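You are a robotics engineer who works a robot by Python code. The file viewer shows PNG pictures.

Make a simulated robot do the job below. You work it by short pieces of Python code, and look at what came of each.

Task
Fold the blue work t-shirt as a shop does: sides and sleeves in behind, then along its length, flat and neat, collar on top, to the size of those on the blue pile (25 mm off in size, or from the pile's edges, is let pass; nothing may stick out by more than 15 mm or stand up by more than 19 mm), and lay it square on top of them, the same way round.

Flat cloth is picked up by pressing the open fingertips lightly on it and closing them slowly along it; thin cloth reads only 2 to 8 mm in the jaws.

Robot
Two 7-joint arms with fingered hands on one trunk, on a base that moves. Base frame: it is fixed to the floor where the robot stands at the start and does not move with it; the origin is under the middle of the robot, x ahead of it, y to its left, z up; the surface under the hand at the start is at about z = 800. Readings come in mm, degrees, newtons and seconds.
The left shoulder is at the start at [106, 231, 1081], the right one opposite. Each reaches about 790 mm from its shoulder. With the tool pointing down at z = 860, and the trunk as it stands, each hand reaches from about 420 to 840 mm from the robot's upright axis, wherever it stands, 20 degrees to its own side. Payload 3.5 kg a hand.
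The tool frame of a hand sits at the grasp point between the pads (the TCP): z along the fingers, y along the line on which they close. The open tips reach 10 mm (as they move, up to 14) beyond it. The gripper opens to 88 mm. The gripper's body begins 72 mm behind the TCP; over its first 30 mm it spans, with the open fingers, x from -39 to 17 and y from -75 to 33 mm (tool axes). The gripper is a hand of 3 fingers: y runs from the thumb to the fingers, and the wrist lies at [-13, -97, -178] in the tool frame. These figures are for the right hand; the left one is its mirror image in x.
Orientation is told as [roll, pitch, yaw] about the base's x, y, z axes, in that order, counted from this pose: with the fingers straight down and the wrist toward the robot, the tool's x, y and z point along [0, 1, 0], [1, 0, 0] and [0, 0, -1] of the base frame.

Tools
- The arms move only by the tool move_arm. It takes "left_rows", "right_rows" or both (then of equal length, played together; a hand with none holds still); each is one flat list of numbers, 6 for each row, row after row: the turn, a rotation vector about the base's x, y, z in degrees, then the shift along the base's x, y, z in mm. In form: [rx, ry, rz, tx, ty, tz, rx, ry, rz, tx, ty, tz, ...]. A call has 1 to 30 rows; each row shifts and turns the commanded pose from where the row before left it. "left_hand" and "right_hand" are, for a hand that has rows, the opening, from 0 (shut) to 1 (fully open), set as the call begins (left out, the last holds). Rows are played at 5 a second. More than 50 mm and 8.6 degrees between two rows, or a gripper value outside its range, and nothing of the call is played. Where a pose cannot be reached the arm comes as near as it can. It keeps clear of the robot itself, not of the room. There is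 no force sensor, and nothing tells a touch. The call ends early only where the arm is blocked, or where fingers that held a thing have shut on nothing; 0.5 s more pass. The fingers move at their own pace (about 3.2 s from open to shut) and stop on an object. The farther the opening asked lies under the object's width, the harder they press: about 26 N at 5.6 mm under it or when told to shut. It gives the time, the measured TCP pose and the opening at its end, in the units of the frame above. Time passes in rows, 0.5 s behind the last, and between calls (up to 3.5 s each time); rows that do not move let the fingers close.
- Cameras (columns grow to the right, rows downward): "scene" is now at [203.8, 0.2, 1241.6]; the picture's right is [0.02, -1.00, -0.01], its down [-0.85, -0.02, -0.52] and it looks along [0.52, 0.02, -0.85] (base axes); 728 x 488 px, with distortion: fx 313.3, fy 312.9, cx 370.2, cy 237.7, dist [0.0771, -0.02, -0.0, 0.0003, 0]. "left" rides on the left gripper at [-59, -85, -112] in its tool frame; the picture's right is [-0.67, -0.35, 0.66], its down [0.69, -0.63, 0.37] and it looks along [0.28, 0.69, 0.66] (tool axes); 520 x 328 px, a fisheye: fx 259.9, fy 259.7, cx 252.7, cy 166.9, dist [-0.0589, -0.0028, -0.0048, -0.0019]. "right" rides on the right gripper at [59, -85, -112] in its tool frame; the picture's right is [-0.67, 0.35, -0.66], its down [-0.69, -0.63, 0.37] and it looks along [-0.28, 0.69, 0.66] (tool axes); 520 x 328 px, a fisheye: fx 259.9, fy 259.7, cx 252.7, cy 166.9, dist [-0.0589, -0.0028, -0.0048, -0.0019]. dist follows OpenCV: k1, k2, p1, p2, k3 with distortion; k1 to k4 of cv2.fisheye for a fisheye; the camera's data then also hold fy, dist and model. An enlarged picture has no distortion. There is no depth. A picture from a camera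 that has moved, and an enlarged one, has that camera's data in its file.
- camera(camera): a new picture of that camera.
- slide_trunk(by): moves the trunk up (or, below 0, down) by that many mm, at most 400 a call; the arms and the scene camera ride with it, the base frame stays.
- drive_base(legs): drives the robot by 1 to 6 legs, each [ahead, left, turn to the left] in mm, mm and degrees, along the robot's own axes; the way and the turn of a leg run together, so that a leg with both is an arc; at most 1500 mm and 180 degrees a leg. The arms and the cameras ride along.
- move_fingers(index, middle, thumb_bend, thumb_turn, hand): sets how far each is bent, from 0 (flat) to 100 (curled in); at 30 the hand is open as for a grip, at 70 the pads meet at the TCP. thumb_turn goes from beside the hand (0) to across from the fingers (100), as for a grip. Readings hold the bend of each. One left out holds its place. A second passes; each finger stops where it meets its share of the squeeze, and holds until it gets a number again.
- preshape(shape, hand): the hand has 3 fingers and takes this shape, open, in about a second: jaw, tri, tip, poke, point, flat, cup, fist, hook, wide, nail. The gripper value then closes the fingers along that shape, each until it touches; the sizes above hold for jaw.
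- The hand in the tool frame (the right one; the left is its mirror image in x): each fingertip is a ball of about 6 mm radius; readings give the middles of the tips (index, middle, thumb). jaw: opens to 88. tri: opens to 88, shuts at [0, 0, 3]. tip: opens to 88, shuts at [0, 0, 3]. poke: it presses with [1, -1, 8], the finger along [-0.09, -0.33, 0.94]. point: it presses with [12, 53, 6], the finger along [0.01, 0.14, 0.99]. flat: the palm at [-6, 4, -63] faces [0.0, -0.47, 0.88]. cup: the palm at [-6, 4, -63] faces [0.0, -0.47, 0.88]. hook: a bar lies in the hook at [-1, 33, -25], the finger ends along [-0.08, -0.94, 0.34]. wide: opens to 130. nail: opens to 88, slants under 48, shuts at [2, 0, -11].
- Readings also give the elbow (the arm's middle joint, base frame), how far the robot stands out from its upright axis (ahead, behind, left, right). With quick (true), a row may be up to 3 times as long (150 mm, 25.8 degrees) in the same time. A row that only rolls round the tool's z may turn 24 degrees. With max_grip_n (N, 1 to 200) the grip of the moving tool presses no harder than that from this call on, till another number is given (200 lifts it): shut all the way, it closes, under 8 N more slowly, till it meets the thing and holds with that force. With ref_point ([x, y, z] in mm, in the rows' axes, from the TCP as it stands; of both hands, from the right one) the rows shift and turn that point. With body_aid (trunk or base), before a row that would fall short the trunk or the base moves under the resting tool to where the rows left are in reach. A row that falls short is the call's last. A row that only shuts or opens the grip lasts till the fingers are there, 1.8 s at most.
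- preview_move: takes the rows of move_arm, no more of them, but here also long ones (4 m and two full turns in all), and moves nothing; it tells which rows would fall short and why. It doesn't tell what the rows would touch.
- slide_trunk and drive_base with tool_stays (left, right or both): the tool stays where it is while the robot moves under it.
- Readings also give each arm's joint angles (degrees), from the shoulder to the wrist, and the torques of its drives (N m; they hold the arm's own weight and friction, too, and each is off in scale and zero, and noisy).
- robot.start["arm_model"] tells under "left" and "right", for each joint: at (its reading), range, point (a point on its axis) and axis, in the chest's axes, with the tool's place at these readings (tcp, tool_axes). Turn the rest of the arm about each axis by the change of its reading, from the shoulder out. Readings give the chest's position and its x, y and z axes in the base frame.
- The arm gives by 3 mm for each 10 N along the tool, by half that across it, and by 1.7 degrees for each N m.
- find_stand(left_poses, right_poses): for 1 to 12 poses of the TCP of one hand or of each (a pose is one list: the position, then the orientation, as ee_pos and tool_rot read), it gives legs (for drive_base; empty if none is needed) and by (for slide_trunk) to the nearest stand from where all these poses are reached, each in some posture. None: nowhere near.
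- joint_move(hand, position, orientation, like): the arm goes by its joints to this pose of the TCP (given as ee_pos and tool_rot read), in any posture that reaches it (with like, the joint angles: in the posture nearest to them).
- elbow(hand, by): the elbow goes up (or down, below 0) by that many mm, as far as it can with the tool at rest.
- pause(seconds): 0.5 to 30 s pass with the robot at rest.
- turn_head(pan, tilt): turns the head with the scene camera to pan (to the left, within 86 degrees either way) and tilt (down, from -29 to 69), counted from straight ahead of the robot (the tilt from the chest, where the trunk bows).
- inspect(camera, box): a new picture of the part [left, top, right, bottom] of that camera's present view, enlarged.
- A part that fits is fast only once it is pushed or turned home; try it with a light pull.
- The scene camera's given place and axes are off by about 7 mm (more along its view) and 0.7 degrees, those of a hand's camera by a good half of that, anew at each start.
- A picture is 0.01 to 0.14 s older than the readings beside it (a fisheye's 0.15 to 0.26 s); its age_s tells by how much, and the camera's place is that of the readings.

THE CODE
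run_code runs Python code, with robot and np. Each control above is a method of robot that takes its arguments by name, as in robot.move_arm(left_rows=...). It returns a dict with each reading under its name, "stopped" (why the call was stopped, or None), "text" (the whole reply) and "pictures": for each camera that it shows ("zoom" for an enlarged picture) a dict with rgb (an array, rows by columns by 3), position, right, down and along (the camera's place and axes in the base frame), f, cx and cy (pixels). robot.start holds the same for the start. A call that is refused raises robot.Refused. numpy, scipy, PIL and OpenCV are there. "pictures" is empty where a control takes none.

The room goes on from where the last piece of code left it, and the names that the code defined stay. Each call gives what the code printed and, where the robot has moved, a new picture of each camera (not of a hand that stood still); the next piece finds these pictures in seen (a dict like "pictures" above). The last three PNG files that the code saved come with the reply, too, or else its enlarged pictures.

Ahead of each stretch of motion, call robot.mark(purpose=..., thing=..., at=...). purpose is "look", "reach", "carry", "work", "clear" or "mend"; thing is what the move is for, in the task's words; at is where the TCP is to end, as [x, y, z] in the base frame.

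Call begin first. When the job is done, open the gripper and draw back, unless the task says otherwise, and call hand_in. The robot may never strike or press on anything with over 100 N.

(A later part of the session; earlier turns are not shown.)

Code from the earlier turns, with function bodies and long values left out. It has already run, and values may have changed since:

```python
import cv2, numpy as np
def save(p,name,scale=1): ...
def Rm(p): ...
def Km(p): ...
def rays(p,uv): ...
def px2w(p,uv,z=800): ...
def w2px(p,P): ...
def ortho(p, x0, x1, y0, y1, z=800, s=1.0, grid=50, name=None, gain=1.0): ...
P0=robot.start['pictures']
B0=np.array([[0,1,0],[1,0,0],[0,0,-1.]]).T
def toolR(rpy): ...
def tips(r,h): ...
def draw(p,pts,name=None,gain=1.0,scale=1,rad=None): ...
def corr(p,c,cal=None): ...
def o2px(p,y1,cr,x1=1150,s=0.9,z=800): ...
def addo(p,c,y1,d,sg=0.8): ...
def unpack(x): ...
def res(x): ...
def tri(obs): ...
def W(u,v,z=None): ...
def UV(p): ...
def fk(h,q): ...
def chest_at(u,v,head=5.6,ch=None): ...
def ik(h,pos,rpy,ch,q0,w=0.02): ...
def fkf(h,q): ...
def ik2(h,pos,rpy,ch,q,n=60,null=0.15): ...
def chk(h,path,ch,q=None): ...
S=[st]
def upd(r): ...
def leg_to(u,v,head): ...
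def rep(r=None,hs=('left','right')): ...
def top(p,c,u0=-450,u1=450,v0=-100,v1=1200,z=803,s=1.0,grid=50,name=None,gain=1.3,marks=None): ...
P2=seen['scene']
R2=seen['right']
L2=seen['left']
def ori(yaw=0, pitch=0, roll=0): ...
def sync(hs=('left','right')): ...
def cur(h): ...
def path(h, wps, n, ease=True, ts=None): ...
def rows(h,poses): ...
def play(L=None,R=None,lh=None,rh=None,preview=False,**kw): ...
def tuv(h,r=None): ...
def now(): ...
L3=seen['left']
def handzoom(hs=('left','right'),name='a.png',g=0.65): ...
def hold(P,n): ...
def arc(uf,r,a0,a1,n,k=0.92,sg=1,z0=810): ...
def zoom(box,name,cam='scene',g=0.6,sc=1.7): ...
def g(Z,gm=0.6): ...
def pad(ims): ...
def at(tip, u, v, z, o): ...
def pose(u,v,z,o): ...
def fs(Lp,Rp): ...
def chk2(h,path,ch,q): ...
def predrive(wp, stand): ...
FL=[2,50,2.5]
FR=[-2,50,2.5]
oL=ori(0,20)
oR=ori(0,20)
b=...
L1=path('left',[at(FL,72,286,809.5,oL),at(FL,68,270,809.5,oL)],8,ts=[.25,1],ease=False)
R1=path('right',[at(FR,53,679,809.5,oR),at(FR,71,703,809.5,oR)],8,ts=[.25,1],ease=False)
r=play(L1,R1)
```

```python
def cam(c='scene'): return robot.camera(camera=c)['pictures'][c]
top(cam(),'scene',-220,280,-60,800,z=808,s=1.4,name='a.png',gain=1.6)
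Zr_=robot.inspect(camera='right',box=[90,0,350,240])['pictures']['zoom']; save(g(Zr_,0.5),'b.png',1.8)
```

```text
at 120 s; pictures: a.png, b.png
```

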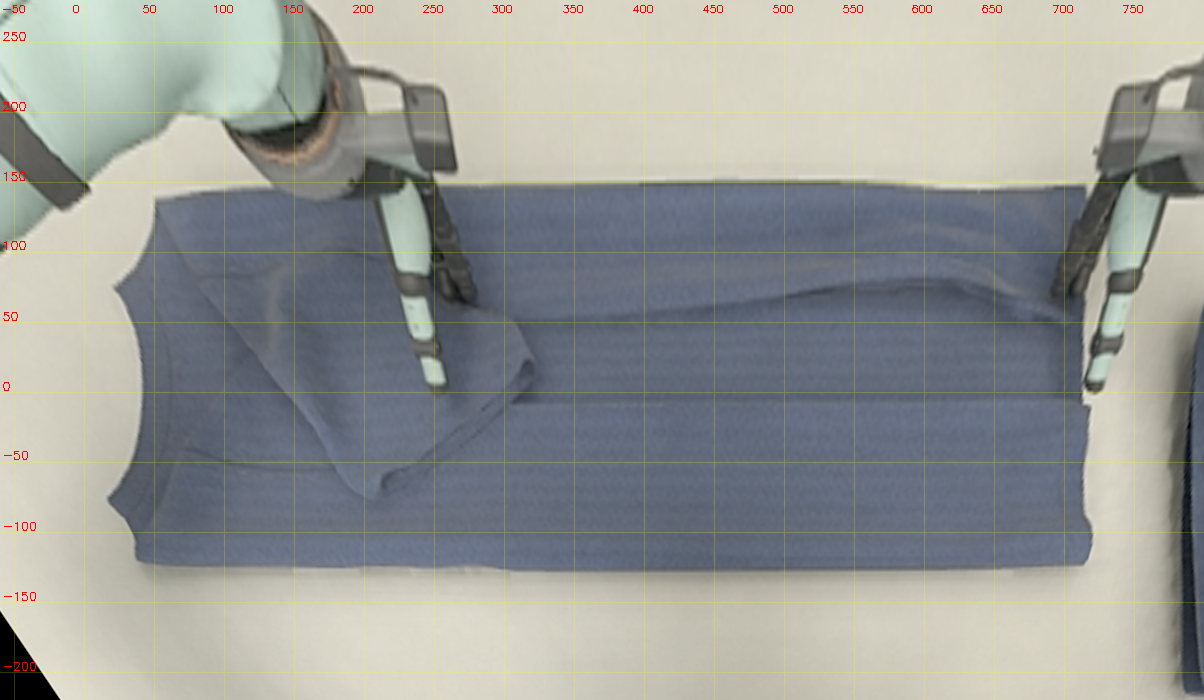

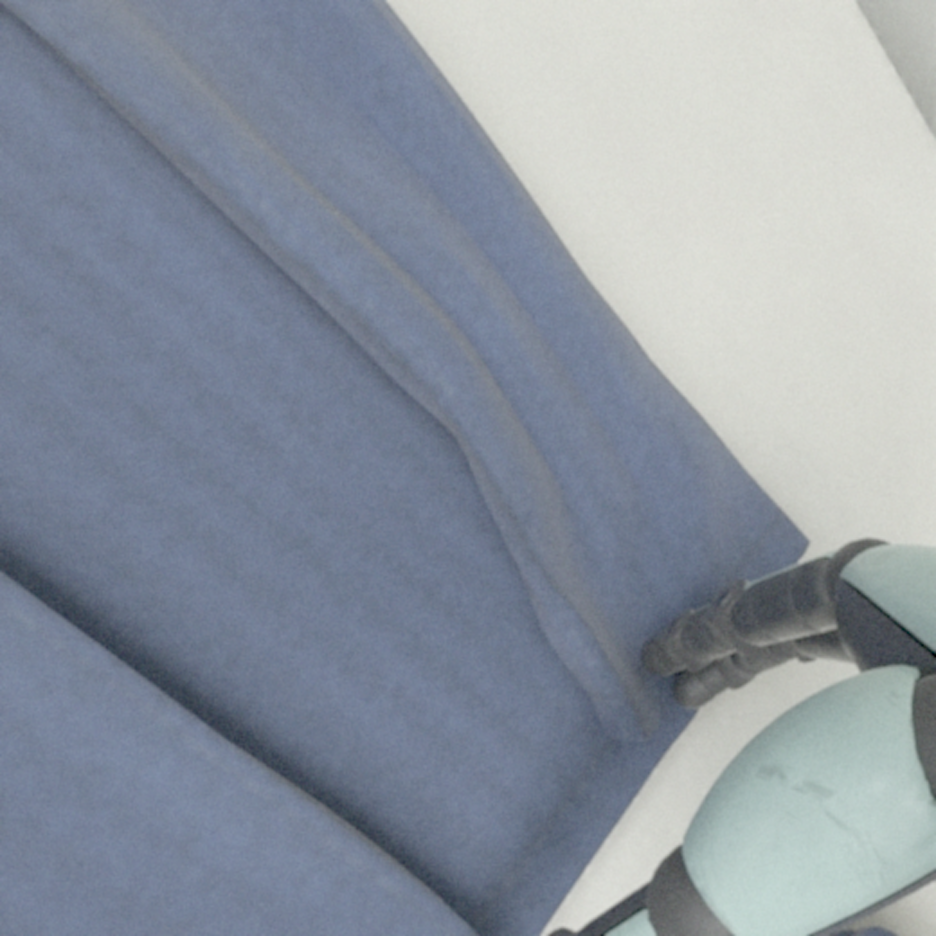

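```python
robot.mark(purpose='work',thing='smooth the far flap of the blue work t-shirt',at=W(*at(FR,30,585,816,oR)[:3]).tolist())
cl=cur('left')
L1=path('left',[(cl[0],cl[1],868,None),(-60,320,905,ori(-5,10)),(-100,380,910,ori(-10,0))],22,ts=[.2,.6,1])
R1=path('right',[at(FR,71,703,838,oR),at(FR,118,590,842,oR),at(FR,120,580,816,oR),at(FR,85,582,813.5,oR),at(FR,55,584,813.5,oR),at(FR,28,586,818,oR)],22,ts=[.15,.42,.56,.72,.86,1])
t=play(L1,R1,preview=True)
if 'every row' in t['text']:
    r=play(L1,R1,lh=0.5)
    zoom([330,140,540,280],'c.png'); Zr_=robot.inspect(camera='right',box=[60,0,350,240])['pictures']['zoom']; save(g(Zr_,0.5),'b.png',1.5)
```

```text
left_rows 22 max step 18.8 1.6
right_rows 22 max step 34.7 0.0
every row is in reach
left fingertips at the last pose, as now bent (base frame): [[622.0, -326.0, 908.0], [623.0, -312.0, 906.0], [522.0, -313.0, 909.0]]
right fingertips at the last pose, as now bent (base frame): [[719.0, -503.0, 819.0], [720.0, -517.0, 818.0], [626.0, -517.0, 854.0]]
t 125.0 stopped None base [-564.6  462.3] 5.7 chest 1065.6
  left [-100.2  378.9] 910.4 [0.2, 0.2, -4.4] w 43.3 q [92.9, 59.0, -66.7, 133.1, 90.5, -105.5, 118.3] tq [10.84, 2.99, 5.96, -0.55, -0.14, -0.12, 0.14]
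  right [-18.5 583.5] 837.9 [0.1, 19.8, 5.8] w 85.3 q [81.4, 50.7, -59.9, 101.3, 99.4, -105.9, 99.0] tq [14.05, 5.39, 4.39, 0.54, -0.11, -0.01, -0.01]
   left meas-cmd [-0.3  1.   0.4] tips [[-3.9, 28.3, 2.7], [9.4, 27.3, 3.2], [0.4, -28.6, 1.8]]
   right meas-cmd [-0.4  0.5  0.4] tips [[4.8, 48.7, 2.0], [-8.9, 50.6, 3.0], [-1.0, -50.6, 1.2]]
at 125 s; pictures: scene, right, left, c.png, b.png
```

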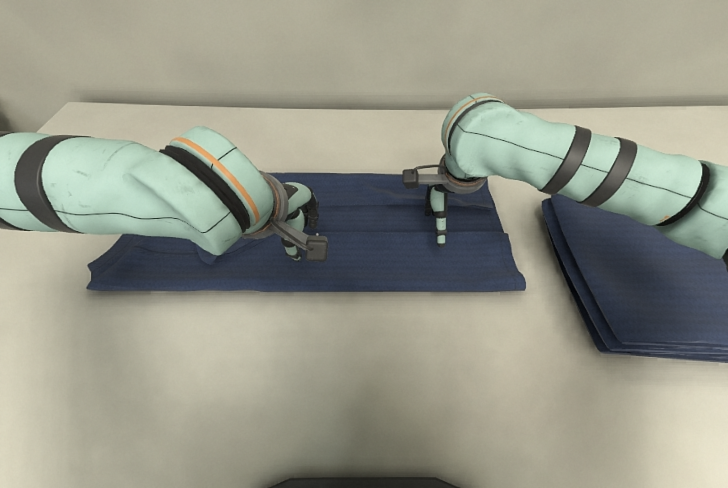

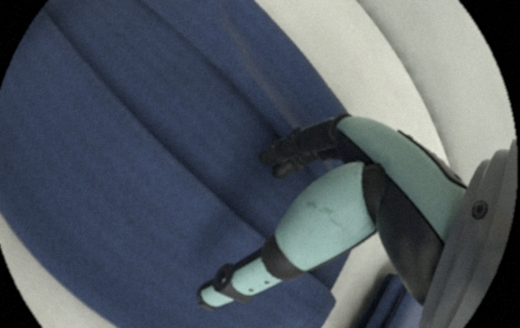

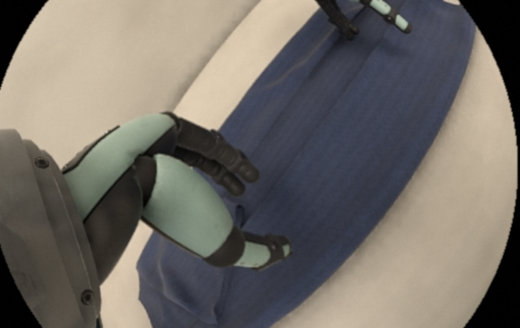

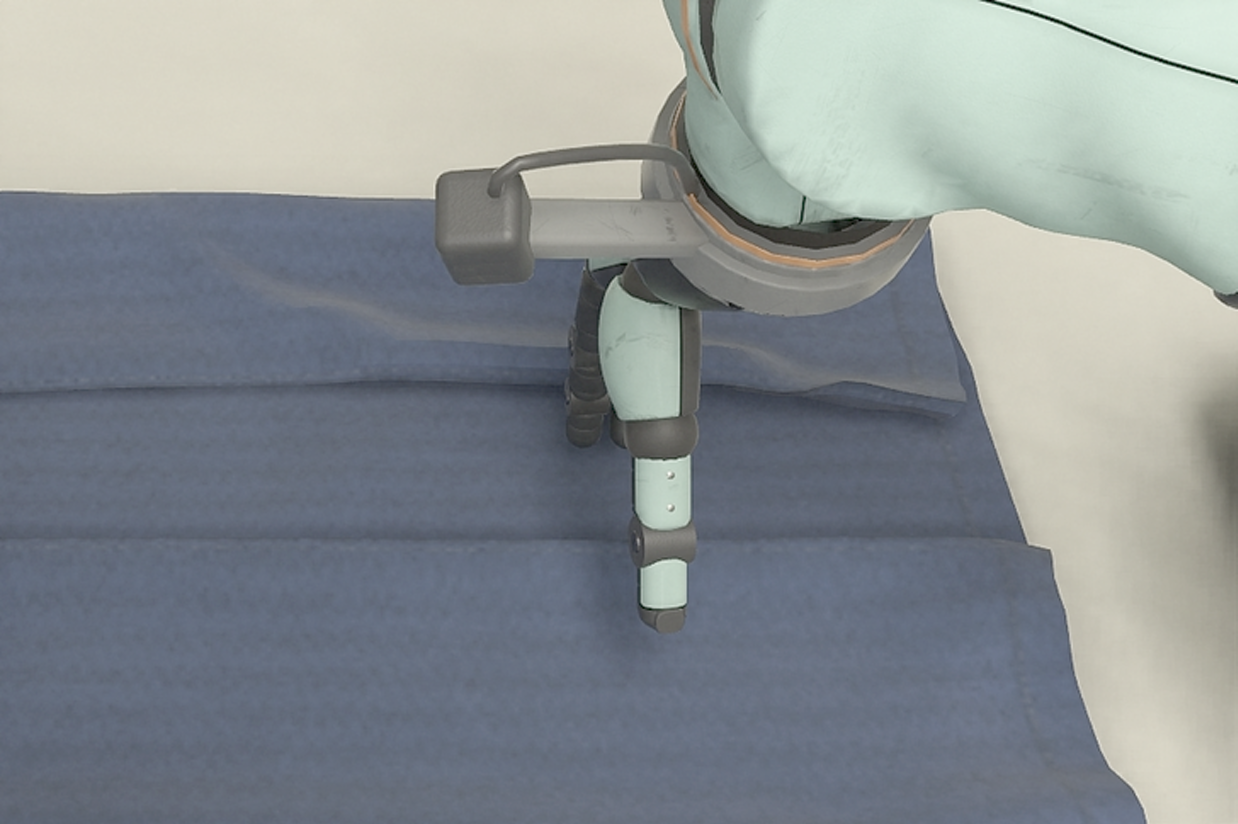

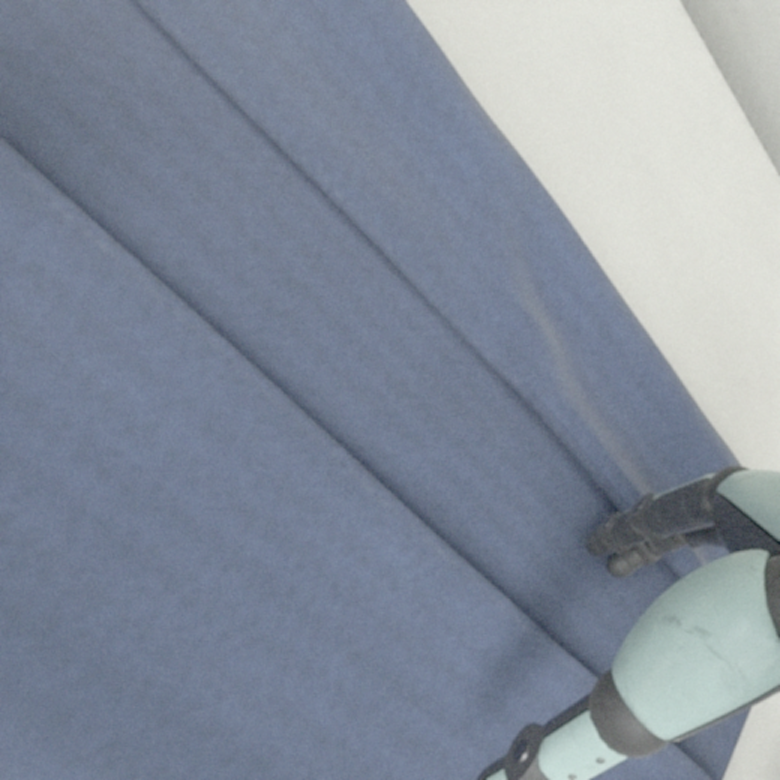

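```python
robot.mark(purpose='reach',thing='hem corners of the blue work t-shirt',at=W(124,695,810).tolist())
cr=cur('right')
L1=path('left',[(-108,600,900,ori(-3,-3)),(-106,695,850,ori(0,-4))],16,ts=[.68,1])
R1=path('right',[(20,600,875,ori(0,15)),(115,690,875,ori(0,6)),(124,695,850,ori(0,4))],16,ts=[.25,.7,1])
t=play(L1,R1,preview=True)
if 'every row' in t['text']:
    r=play(L1,R1,lh=0.5,rh=0.5); print(r['left_elbow'],r['right_elbow'])
    a=top(cam('left'),'left',-180,-30,600,760,z=807,s=4,grid=20,marks=list(tuv('left')),gain=1.4)
    b=top(cam('right'),'right',40,190,600,760,z=807,s=4,grid=20,marks=list(tuv('right')),gain=1.4)
    save(np.hstack([a,b]),'a.png')
```

```text
left_rows 16 max step 25.2 0.9
right_rows 16 max step 29.8 1.6
every row is in reach
left fingertips at the last pose, as now bent (base frame): [[626.0, -633.0, 849.0], [625.0, -619.0, 849.0], [570.0, -634.0, 846.0]]
right fingertips at the last pose, as now bent (base frame): [[874.0, -599.0, 845.0], [876.0, -613.0, 844.0], [775.0, -614.0, 853.0]]
t 129.9 stopped None base [-564.6  462.3] 5.7 chest 1065.5
  left [-106.5  694.2] 849.7 [0.3, -4.0, 5.4] w 43.3 q [99.5, -8.5, -69.9, 71.3, 76.5, -120.4, 134.9] tq [10.91, 2.03, 5.95, 0.67, -0.25, -0.16, 0.13]
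  right [123.6 694.3] 850.2 [0.2, 4.1, 5.7] w 44.0 q [76.9, 52.2, -50.0, 77.7, 79.9, -84.1, 64.5] tq [15.12, 7.36, 4.06, 0.96, -0.24, 0.16, 0.04]
   left meas-cmd [-0.5  0.7 -0.3] tips [[-3.9, 28.3, 2.7], [9.4, 27.3, 3.2], [0.4, -28.6, 1.8]]
   right meas-cmd [-0.4  0.7  0.2] tips [[5.1, 28.0, 2.4], [-9.2, 28.3, 3.1], [0.4, -29.2, 2.5]]
[466.0, -342.0, 1016.0] [514.0, -805.0, 1011.0]
at 130 s; pictures: scene, right, left, a.png
```

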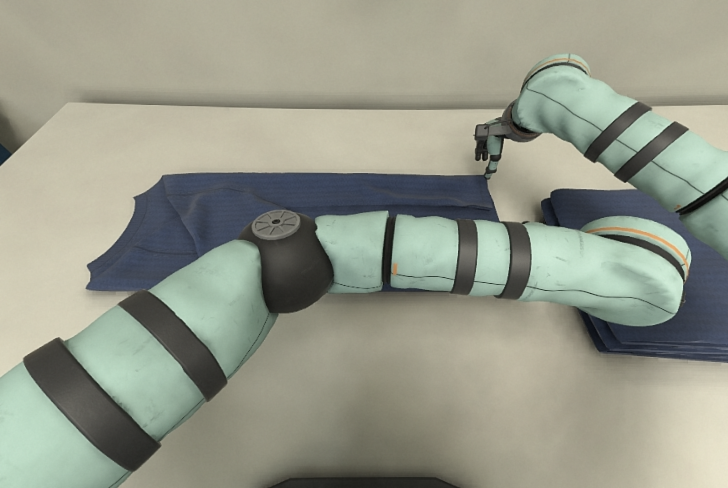

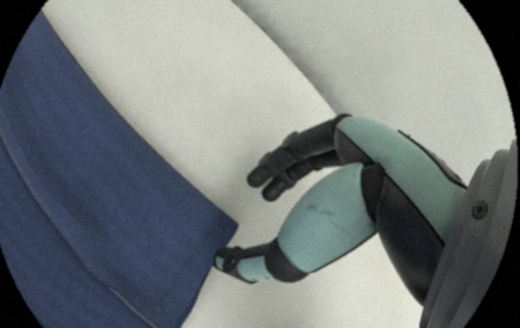

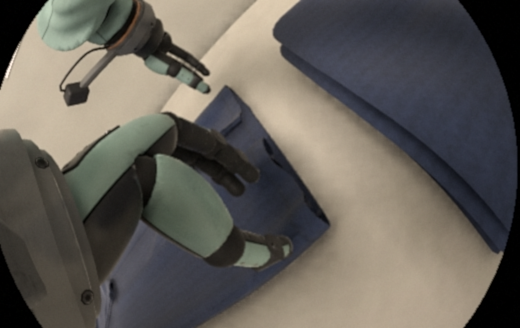

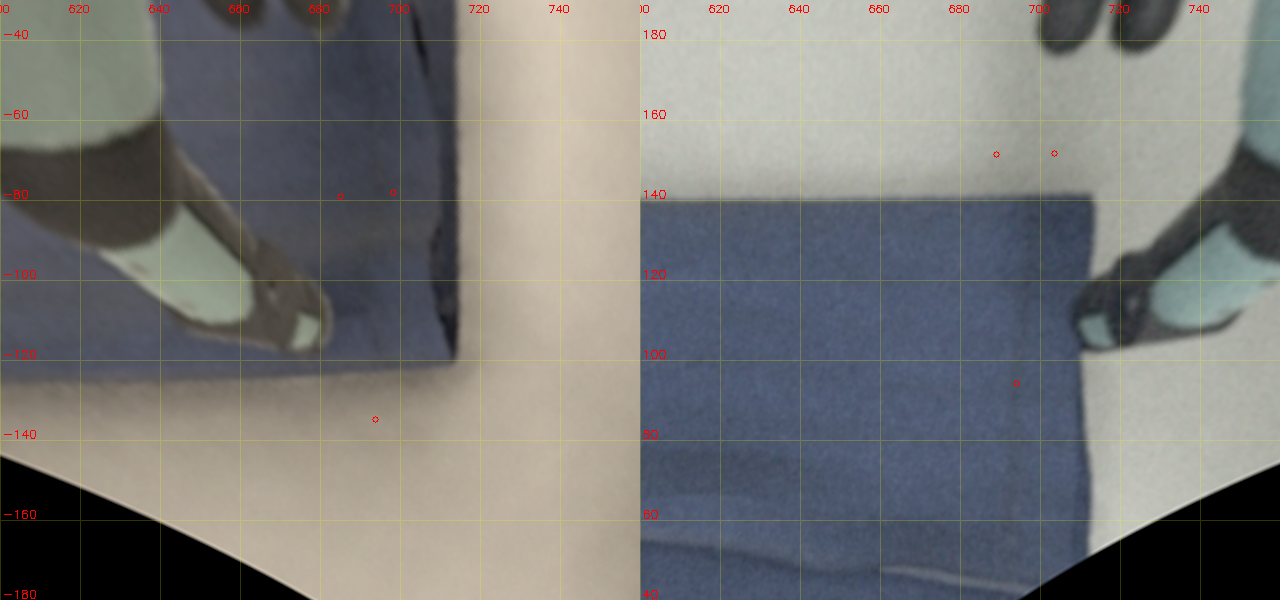

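```python
L=path('left',[(-102,695,822,None),(-102,695,809.7,None)],6,ts=[.6,1]); R=path('right',[(122,694,822,None),(122,694,809.7,None)],6,ts=[.6,1])
r=play(L,R); handzoom(name='a.png')
robot.mark(purpose='work',thing='pinch the hem corners of the blue work t-shirt',at=W(112,694,809).tolist())
L=hold(path('left',[(-92,695,809.3,None)],8,ease=False),2); R=hold(path('right',[(112,694,809.3,None)],8,ease=False),2)
r=play(L,R,lh=0,rh=0); handzoom(name='b.png')
```

```text
t 131.3 stopped None base [-564.6  462.3] 5.7 chest 1065.6
  left [-102.4  694.3] 811.6 [0.2, -4.2, 5.4] w 43.5 q [101.5, -8.4, -79.3, 68.2, 76.0, -109.1, 134.5] tq [9.09, 1.47, 4.61, -0.02, 0.26, 0.15, 0.01]
  right [120.8 693.5] 811.7 [0.2, 4.0, 5.7] w 44.1 q [73.4, 50.7, -51.0, 76.9, 75.3, -79.3, 63.7] tq [13.01, 7.0, 3.58, 1.0, -0.11, 0.15, -0.02]
   left meas-cmd [-0.5  0.6  1.9] tips [[-3.9, 28.3, 2.7], [9.4, 27.3, 3.2], [0.4, -28.6, 1.8]]
   right meas-cmd [-1.2  0.4  2. ] tips [[5.1, 28.0, 2.4], [-9.2, 28.3, 3.1], [0.4, -29.2, 2.5]]
t 133.9 stopped None base [-564.7  462.3] 5.7 chest 1065.7
  left [-93.3 694.1] 812.5 [0.4, -4.3, 5.3] w 2.4 q [104.4, -8.0, -82.1, 66.3, 77.8, -104.7, 132.9] tq [7.86, 1.45, 3.86, -0.31, 0.71, 0.44, 0.07]
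  right [110.9 693.2] 811.7 [0.2, 4.1, 5.7] w 0.0 q [72.5, 52.0, -51.0, 79.9, 75.4, -80.1, 65.6] tq [12.61, 6.94, 3.44, 0.68, -0.24, 0.16, -0.02]
   left meas-cmd [-1.4  0.8  3.2] tips [[-5.1, 11.0, 3.5], [8.3, 6.9, 3.5], [-0.3, -7.4, 3.4]]
   right meas-cmd [-1.2  0.7  2.4] tips [[4.5, -1.4, 1.3], [-9.3, -0.3, 2.6], [-0.7, -13.3, 1.6]]
at 134 s; pictures: scene, right, left, a.png, b.png
```

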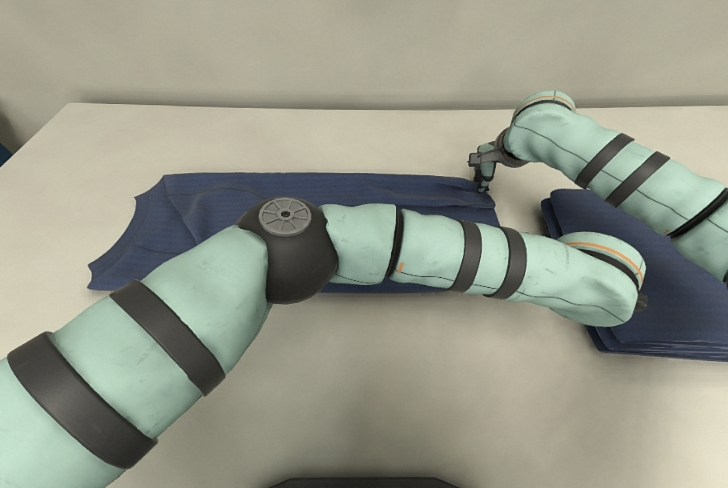

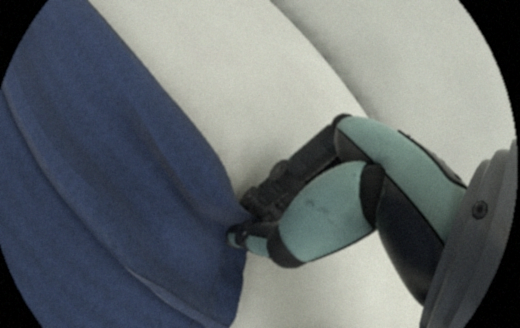

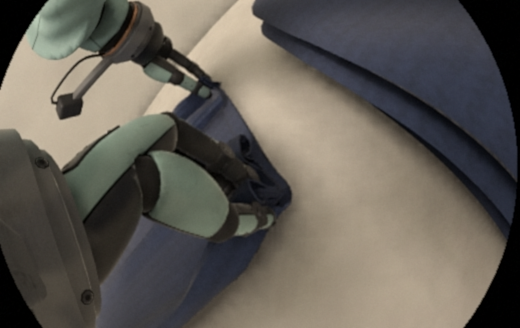

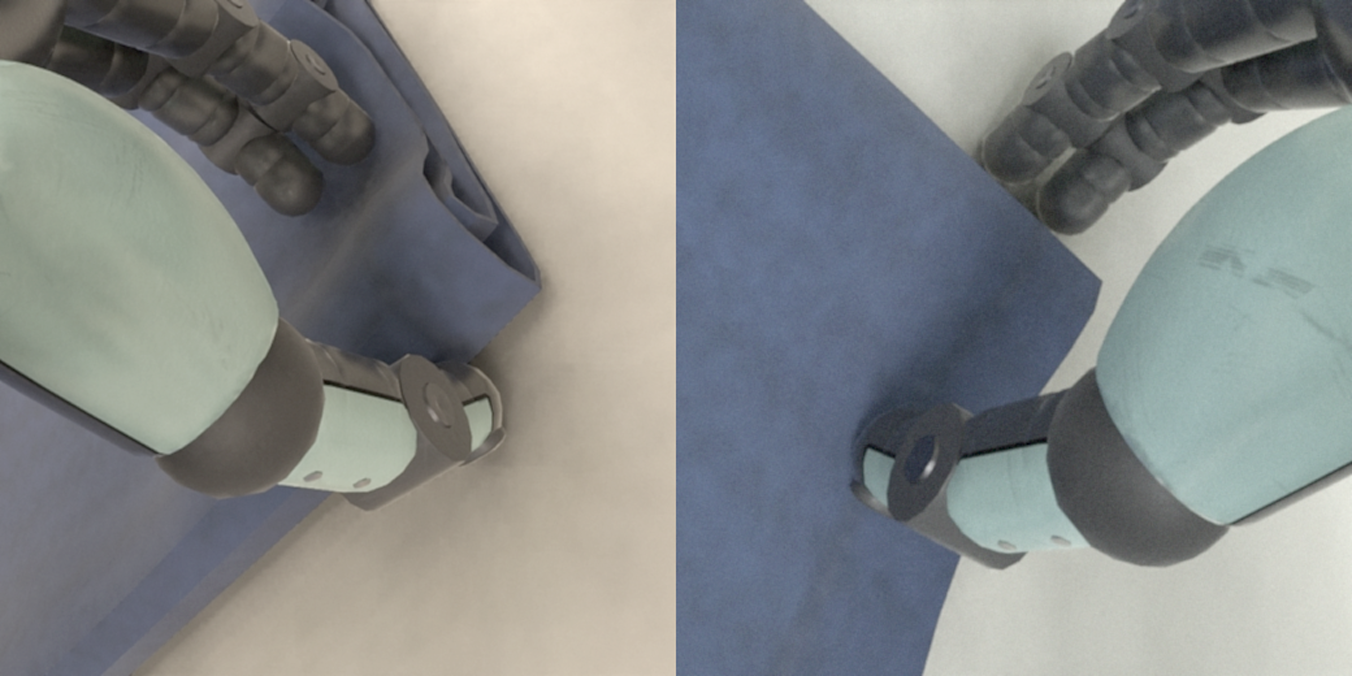

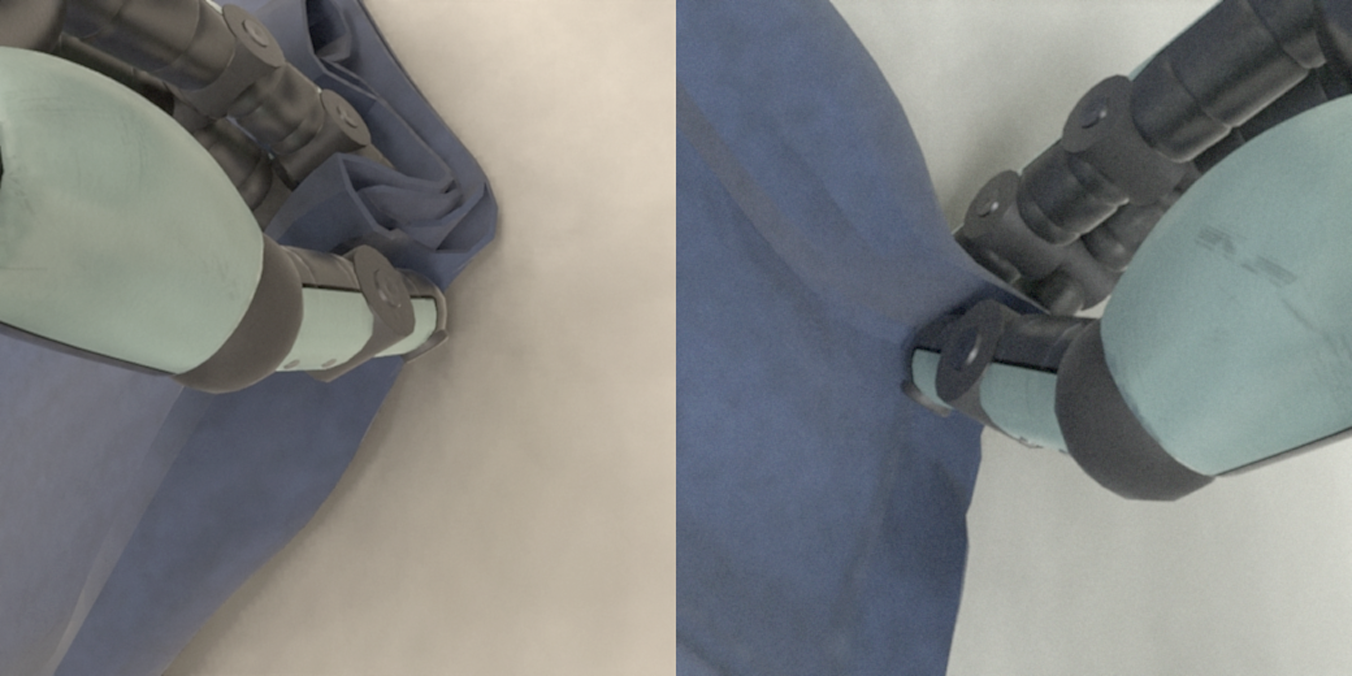

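```python
robot.mark(purpose='work',thing='fold the blue work t-shirt along its length',at=W(124,64,838).tolist())
L=path('left',[(-97,684,860,ori(0,-4,-2)),(-103,645,945,ori(0,-4,-6)),(-104,597,1005,ori(0,-4,-10))],12)
R=path('right',[(116,683,860,ori(0,4,-2)),(122,644,945,ori(0,4,-6)),(123,596,1005,ori(0,4,-10))],12)
print(ori(0,0,-10).as_matrix()@B0@np.array([-13,-97,-178]))
t=play(L,R,preview=True)
if 'every row' in t['text']:
    r=play(L,R); handzoom()
```

```text
[-98.3   8.6 177.6]
left_rows 12 max step 23.8 1.1
right_rows 12 max step 23.8 1.1
every row is in reach
left fingertips at the last pose, as now bent (base frame): [[598.0, -537.0, 1003.0], [595.0, -526.0, 1001.0], [584.0, -534.0, 1003.0]]
right fingertips at the last pose, as now bent (base frame): [[814.0, -506.0, 1003.0], [815.0, -521.0, 1005.0], [802.0, -512.0, 1005.0]]
t 137.2 stopped None base [-564.6  462.3] 5.7 chest 1065.4
  left [-104.6  596. ] 1005.1 [-9.9, -4.0, 6.1] w 1.1 q [126.0, 25.9, -77.6, 103.3, 102.0, -103.9, 143.4] tq [11.94, 4.4, 6.37, -2.32, -0.14, -0.17, 0.11]
  right [122.7 594.6] 1006.5 [-9.7, 4.0, 5.1] w 0.0 q [101.6, 40.0, -54.4, 68.6, 92.6, -112.8, 78.3] tq [15.92, 6.86, 3.82, 0.73, -0.52, 0.12, 0.03]
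   left meas-cmd [-0.7  0.9  0.1] tips [[-3.6, 7.6, 2.8], [7.0, 5.5, 3.4], [0.1, -5.6, 1.7]]
   right meas-cmd [-0.5  1.4  1.5] tips [[4.5, -1.4, 1.3], [-8.8, -0.5, 4.8], [0.1, -12.1, 2.8]]
at 138 s; pictures: scene, right, left, a.png
```

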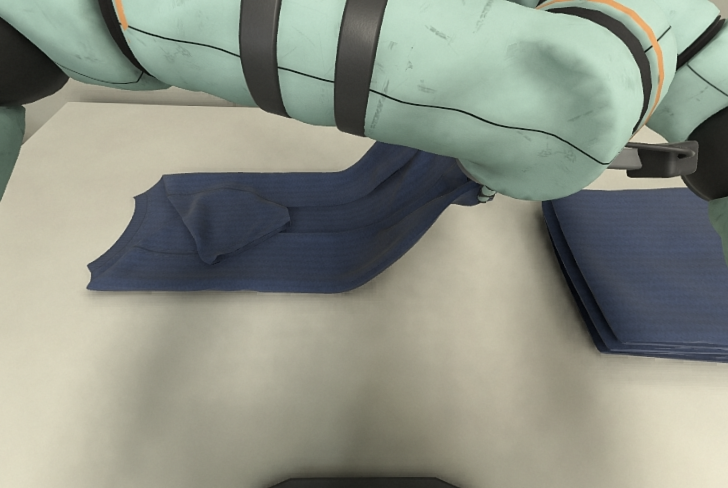

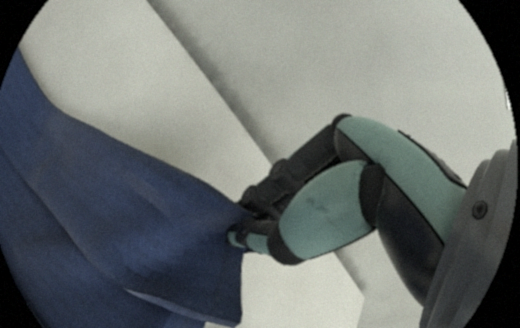

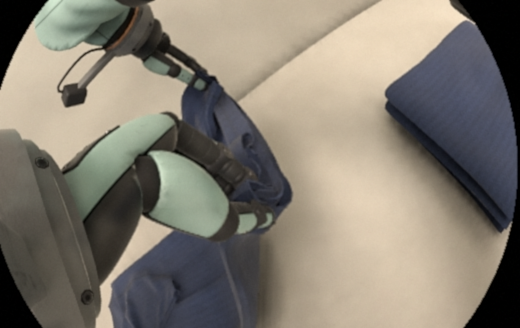

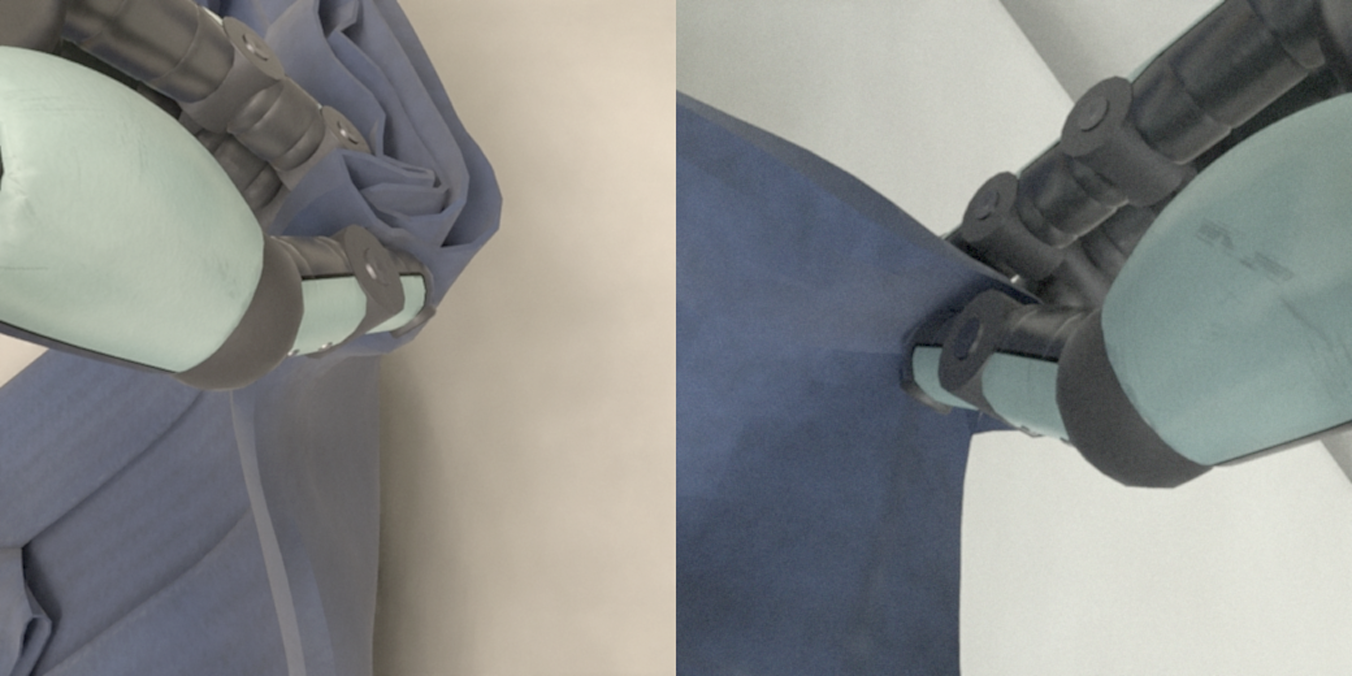

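```python
q=corr(P2,'scene')
print(UV(px2w(q,[(157,399),(171,399),(175,390),(74,388),(87,388),(617,407),(632,407),(614,395)],0)))
print(S[0]['stands out'],S[0]['left_elbow'])
save(255*(P2['rgb'][310:430,0:220]/255.)**0.6,'a.png',5); save(255*(P0['scene']['rgb'][330:430,100:340]/255.)**0.6,'b.png',5)
print(UV(px2w(corr(P0['scene'],'scene'),[(286,410),(300,409),(196,406),(210,406)],0)))
```

```text
[[-369.  -254.1]
 [-369.7 -206.4]
 [-341.4 -204.3]
 [-330.  -552.9]
 [-330.6 -508.9]
 [-371.  1345.2]
 [-369.  1395.4]
 [-333.7 1352.7]]
[730.0, 260.0, 300.0, 380.0] [482.0, -216.0, 1198.0]
[[-367.5 -253.6]
 [-368.8 -206.1]
 [-326.3 -558.8]
 [-331.  -512. ]]
at 138 s; pictures: a.png, b.png
```

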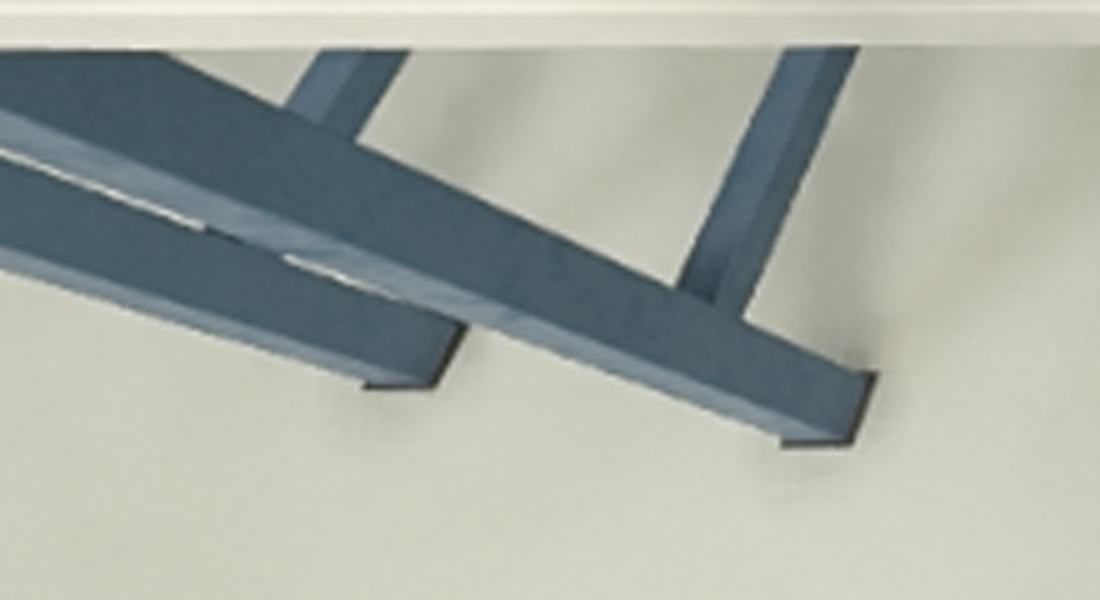

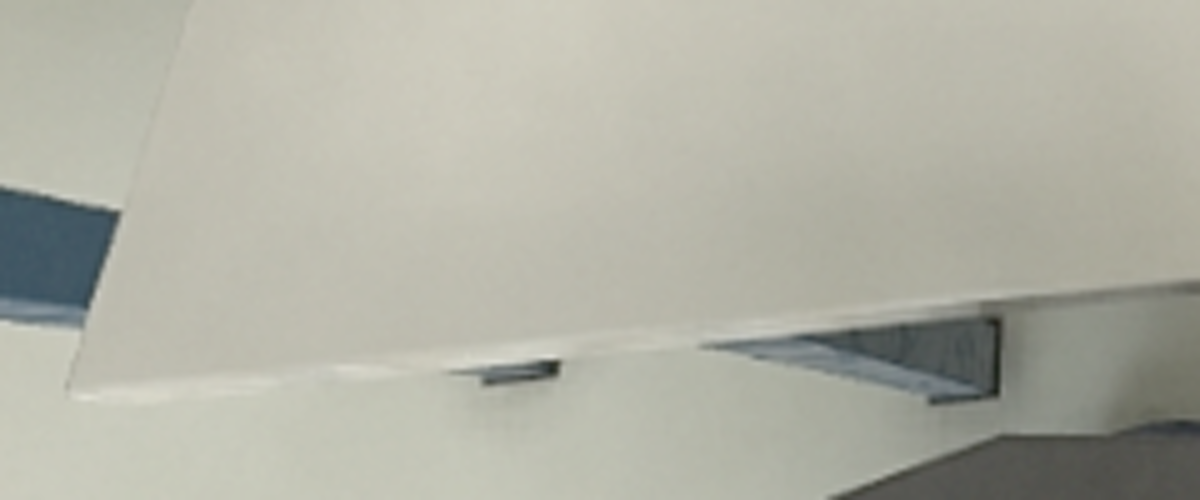

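```python
ims=[top(p,c,-1150,-350,100,900,z=z,s=0.6,grid=100,gain=1.8,marks=[(-799.5,486.8)]) for z in (100,250) for p,c in ((R2,'right'),(L2,'left'),(L3,'left'))]
save(np.vstack([np.hstack(ims[:3]),np.hstack(ims[3:])]),'a.png')
```

```text
at 138 s; pictures: a.png
```

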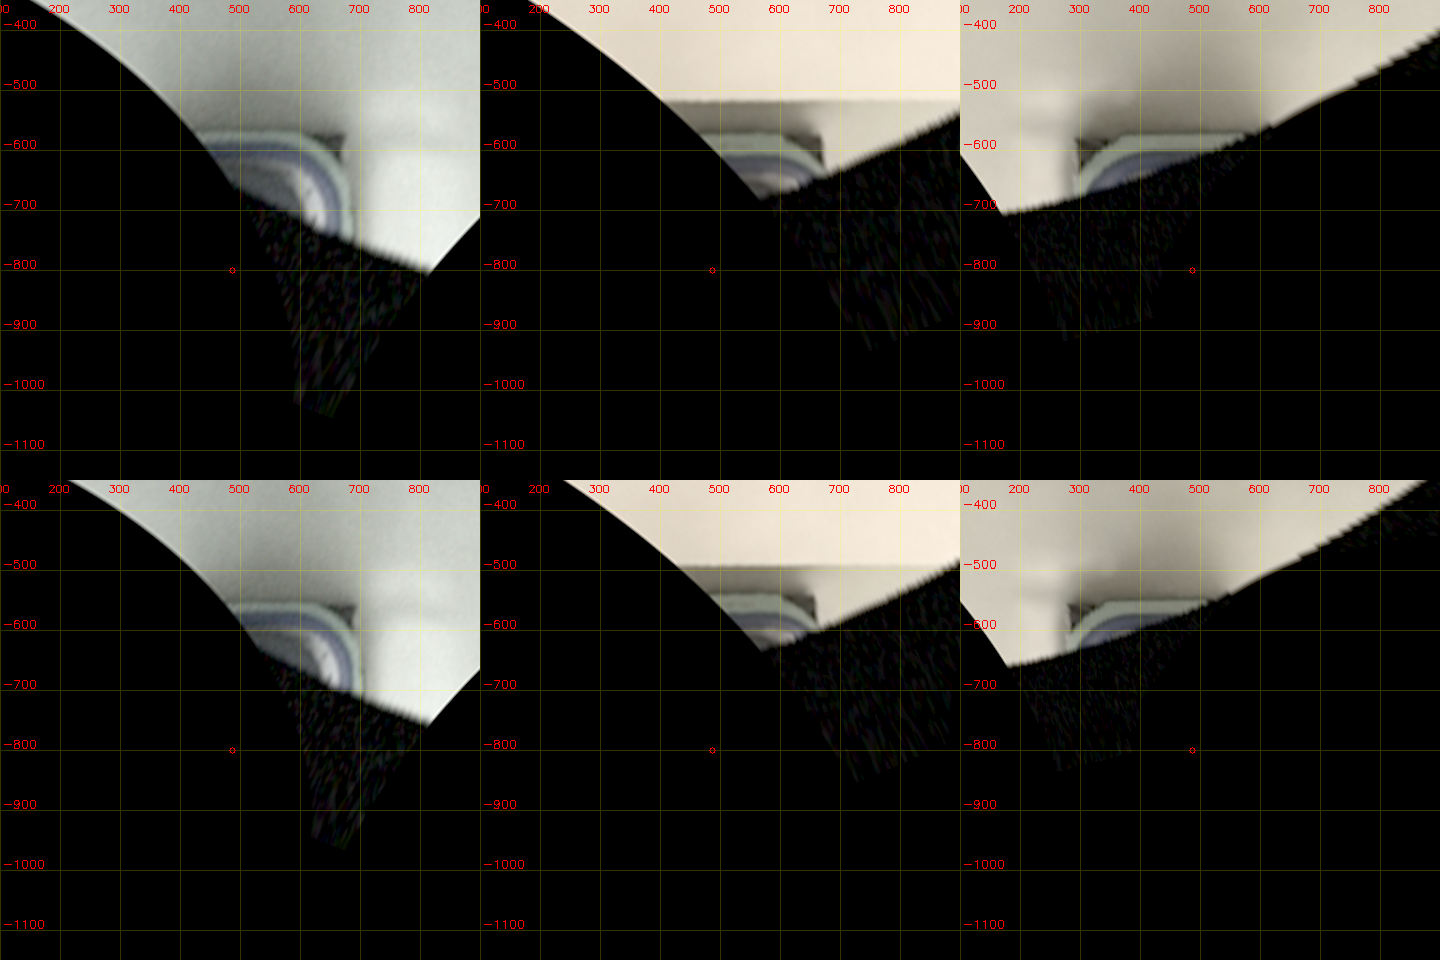

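```python
r=upd(robot.drive_base(legs=[[0.7,392,0]])); rep(); sync()
```

```text
t 140.4 stopped None base [-563.4   74.8] 6.2 chest 1065.4
  left [-105.9  203.3] 1005.0 [-9.8, -4.0, 6.2] w 1.1 q [126.1, 25.9, -77.6, 103.4, 102.1, -104.0, 143.5] tq [11.29, 5.11, 6.44, -2.24, -0.1, -0.14, 0.13]
  right [121.9 202.1] 1006.1 [-9.6, 4.0, 5.2] w 0.0 q [101.6, 40.1, -54.4, 68.7, 92.5, -112.7, 78.3] tq [16.64, 5.56, 3.87, 0.74, -0.41, 0.13, 0.02]
at 140 s; pictures: scene, right, left
```

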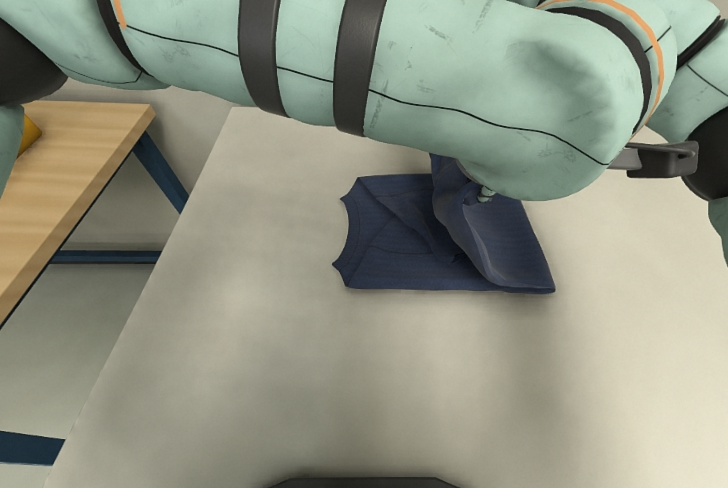

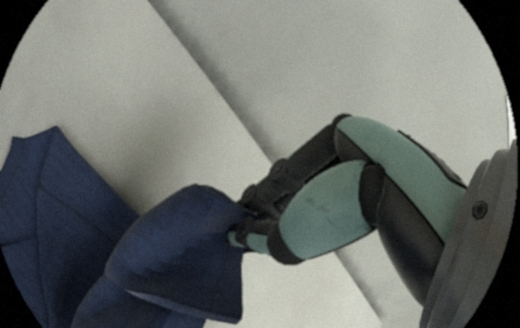

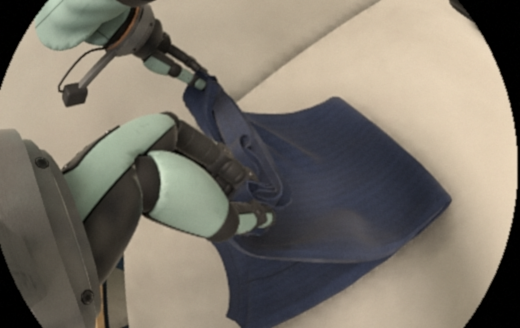

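```python
top(seen['scene'],'scene',-220,280,-60,600,z=808,s=1.4,name='b.png',gain=1.6)
L=path('left',[(-104,160,945,ori(0,-4,-20)),(-104,122,880,ori(0,-4,-32))],10)
R=path('right',[(123,159,945,ori(0,2,-20)),(123,121,880,ori(0,0,-32))],10)
t=play(L,R,preview=True)
if 'every row' in t['text']:
    r=play(L,R); top(cam(),'scene',-220,280,-60,600,z=808,s=1.4,name='a.png',gain=1.6); zoom([320,140,580,310],'c.png')
```

```text
left_rows 10 max step 18.8 3.0
right_rows 10 max step 18.9 3.1
every row is in reach
left fingertips at the last pose, as now bent (base frame): [[553.0, -64.0, 880.0], [550.0, -55.0, 874.0], [539.0, -62.0, 878.0]]
right fingertips at the last pose, as now bent (base frame): [[768.0, -34.0, 874.0], [769.0, -47.0, 881.0], [757.0, -40.0, 877.0]]
t 143.9 stopped None base [-563.4   74.8] 6.2 chest 1065.5
  left [-103.6  120.1] 879.8 [-32.0, -3.2, 7.7] w 1.1 q [94.8, 44.0, -81.0, 128.6, 57.2, -86.3, 153.7] tq [11.16, 2.33, 6.4, 0.41, -0.2, -0.01, 0.11]
  right [123.3 118.1] 880.6 [-32.4, 0.0, 5.7] w 0.0 q [99.3, 16.9, -70.1, 53.8, 72.2, -111.2, 81.8] tq [16.67, 6.1, 3.21, 0.51, -0.57, -0.19, 0.03]
   left meas-cmd [ 0.2  2.  -0.2] tips [[-3.6, 7.6, 2.8], [7.0, 5.5, 3.4], [0.1, -5.6, 1.7]]
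   right meas-cmd [-0.   2.9  0.6] tips [[5.7, 0.0, 3.4], [-9.2, -0.2, 3.7], [0.1, -12.1, 2.8]]
at 144 s; pictures: scene, right, left, b.png, a.png, c.png
```

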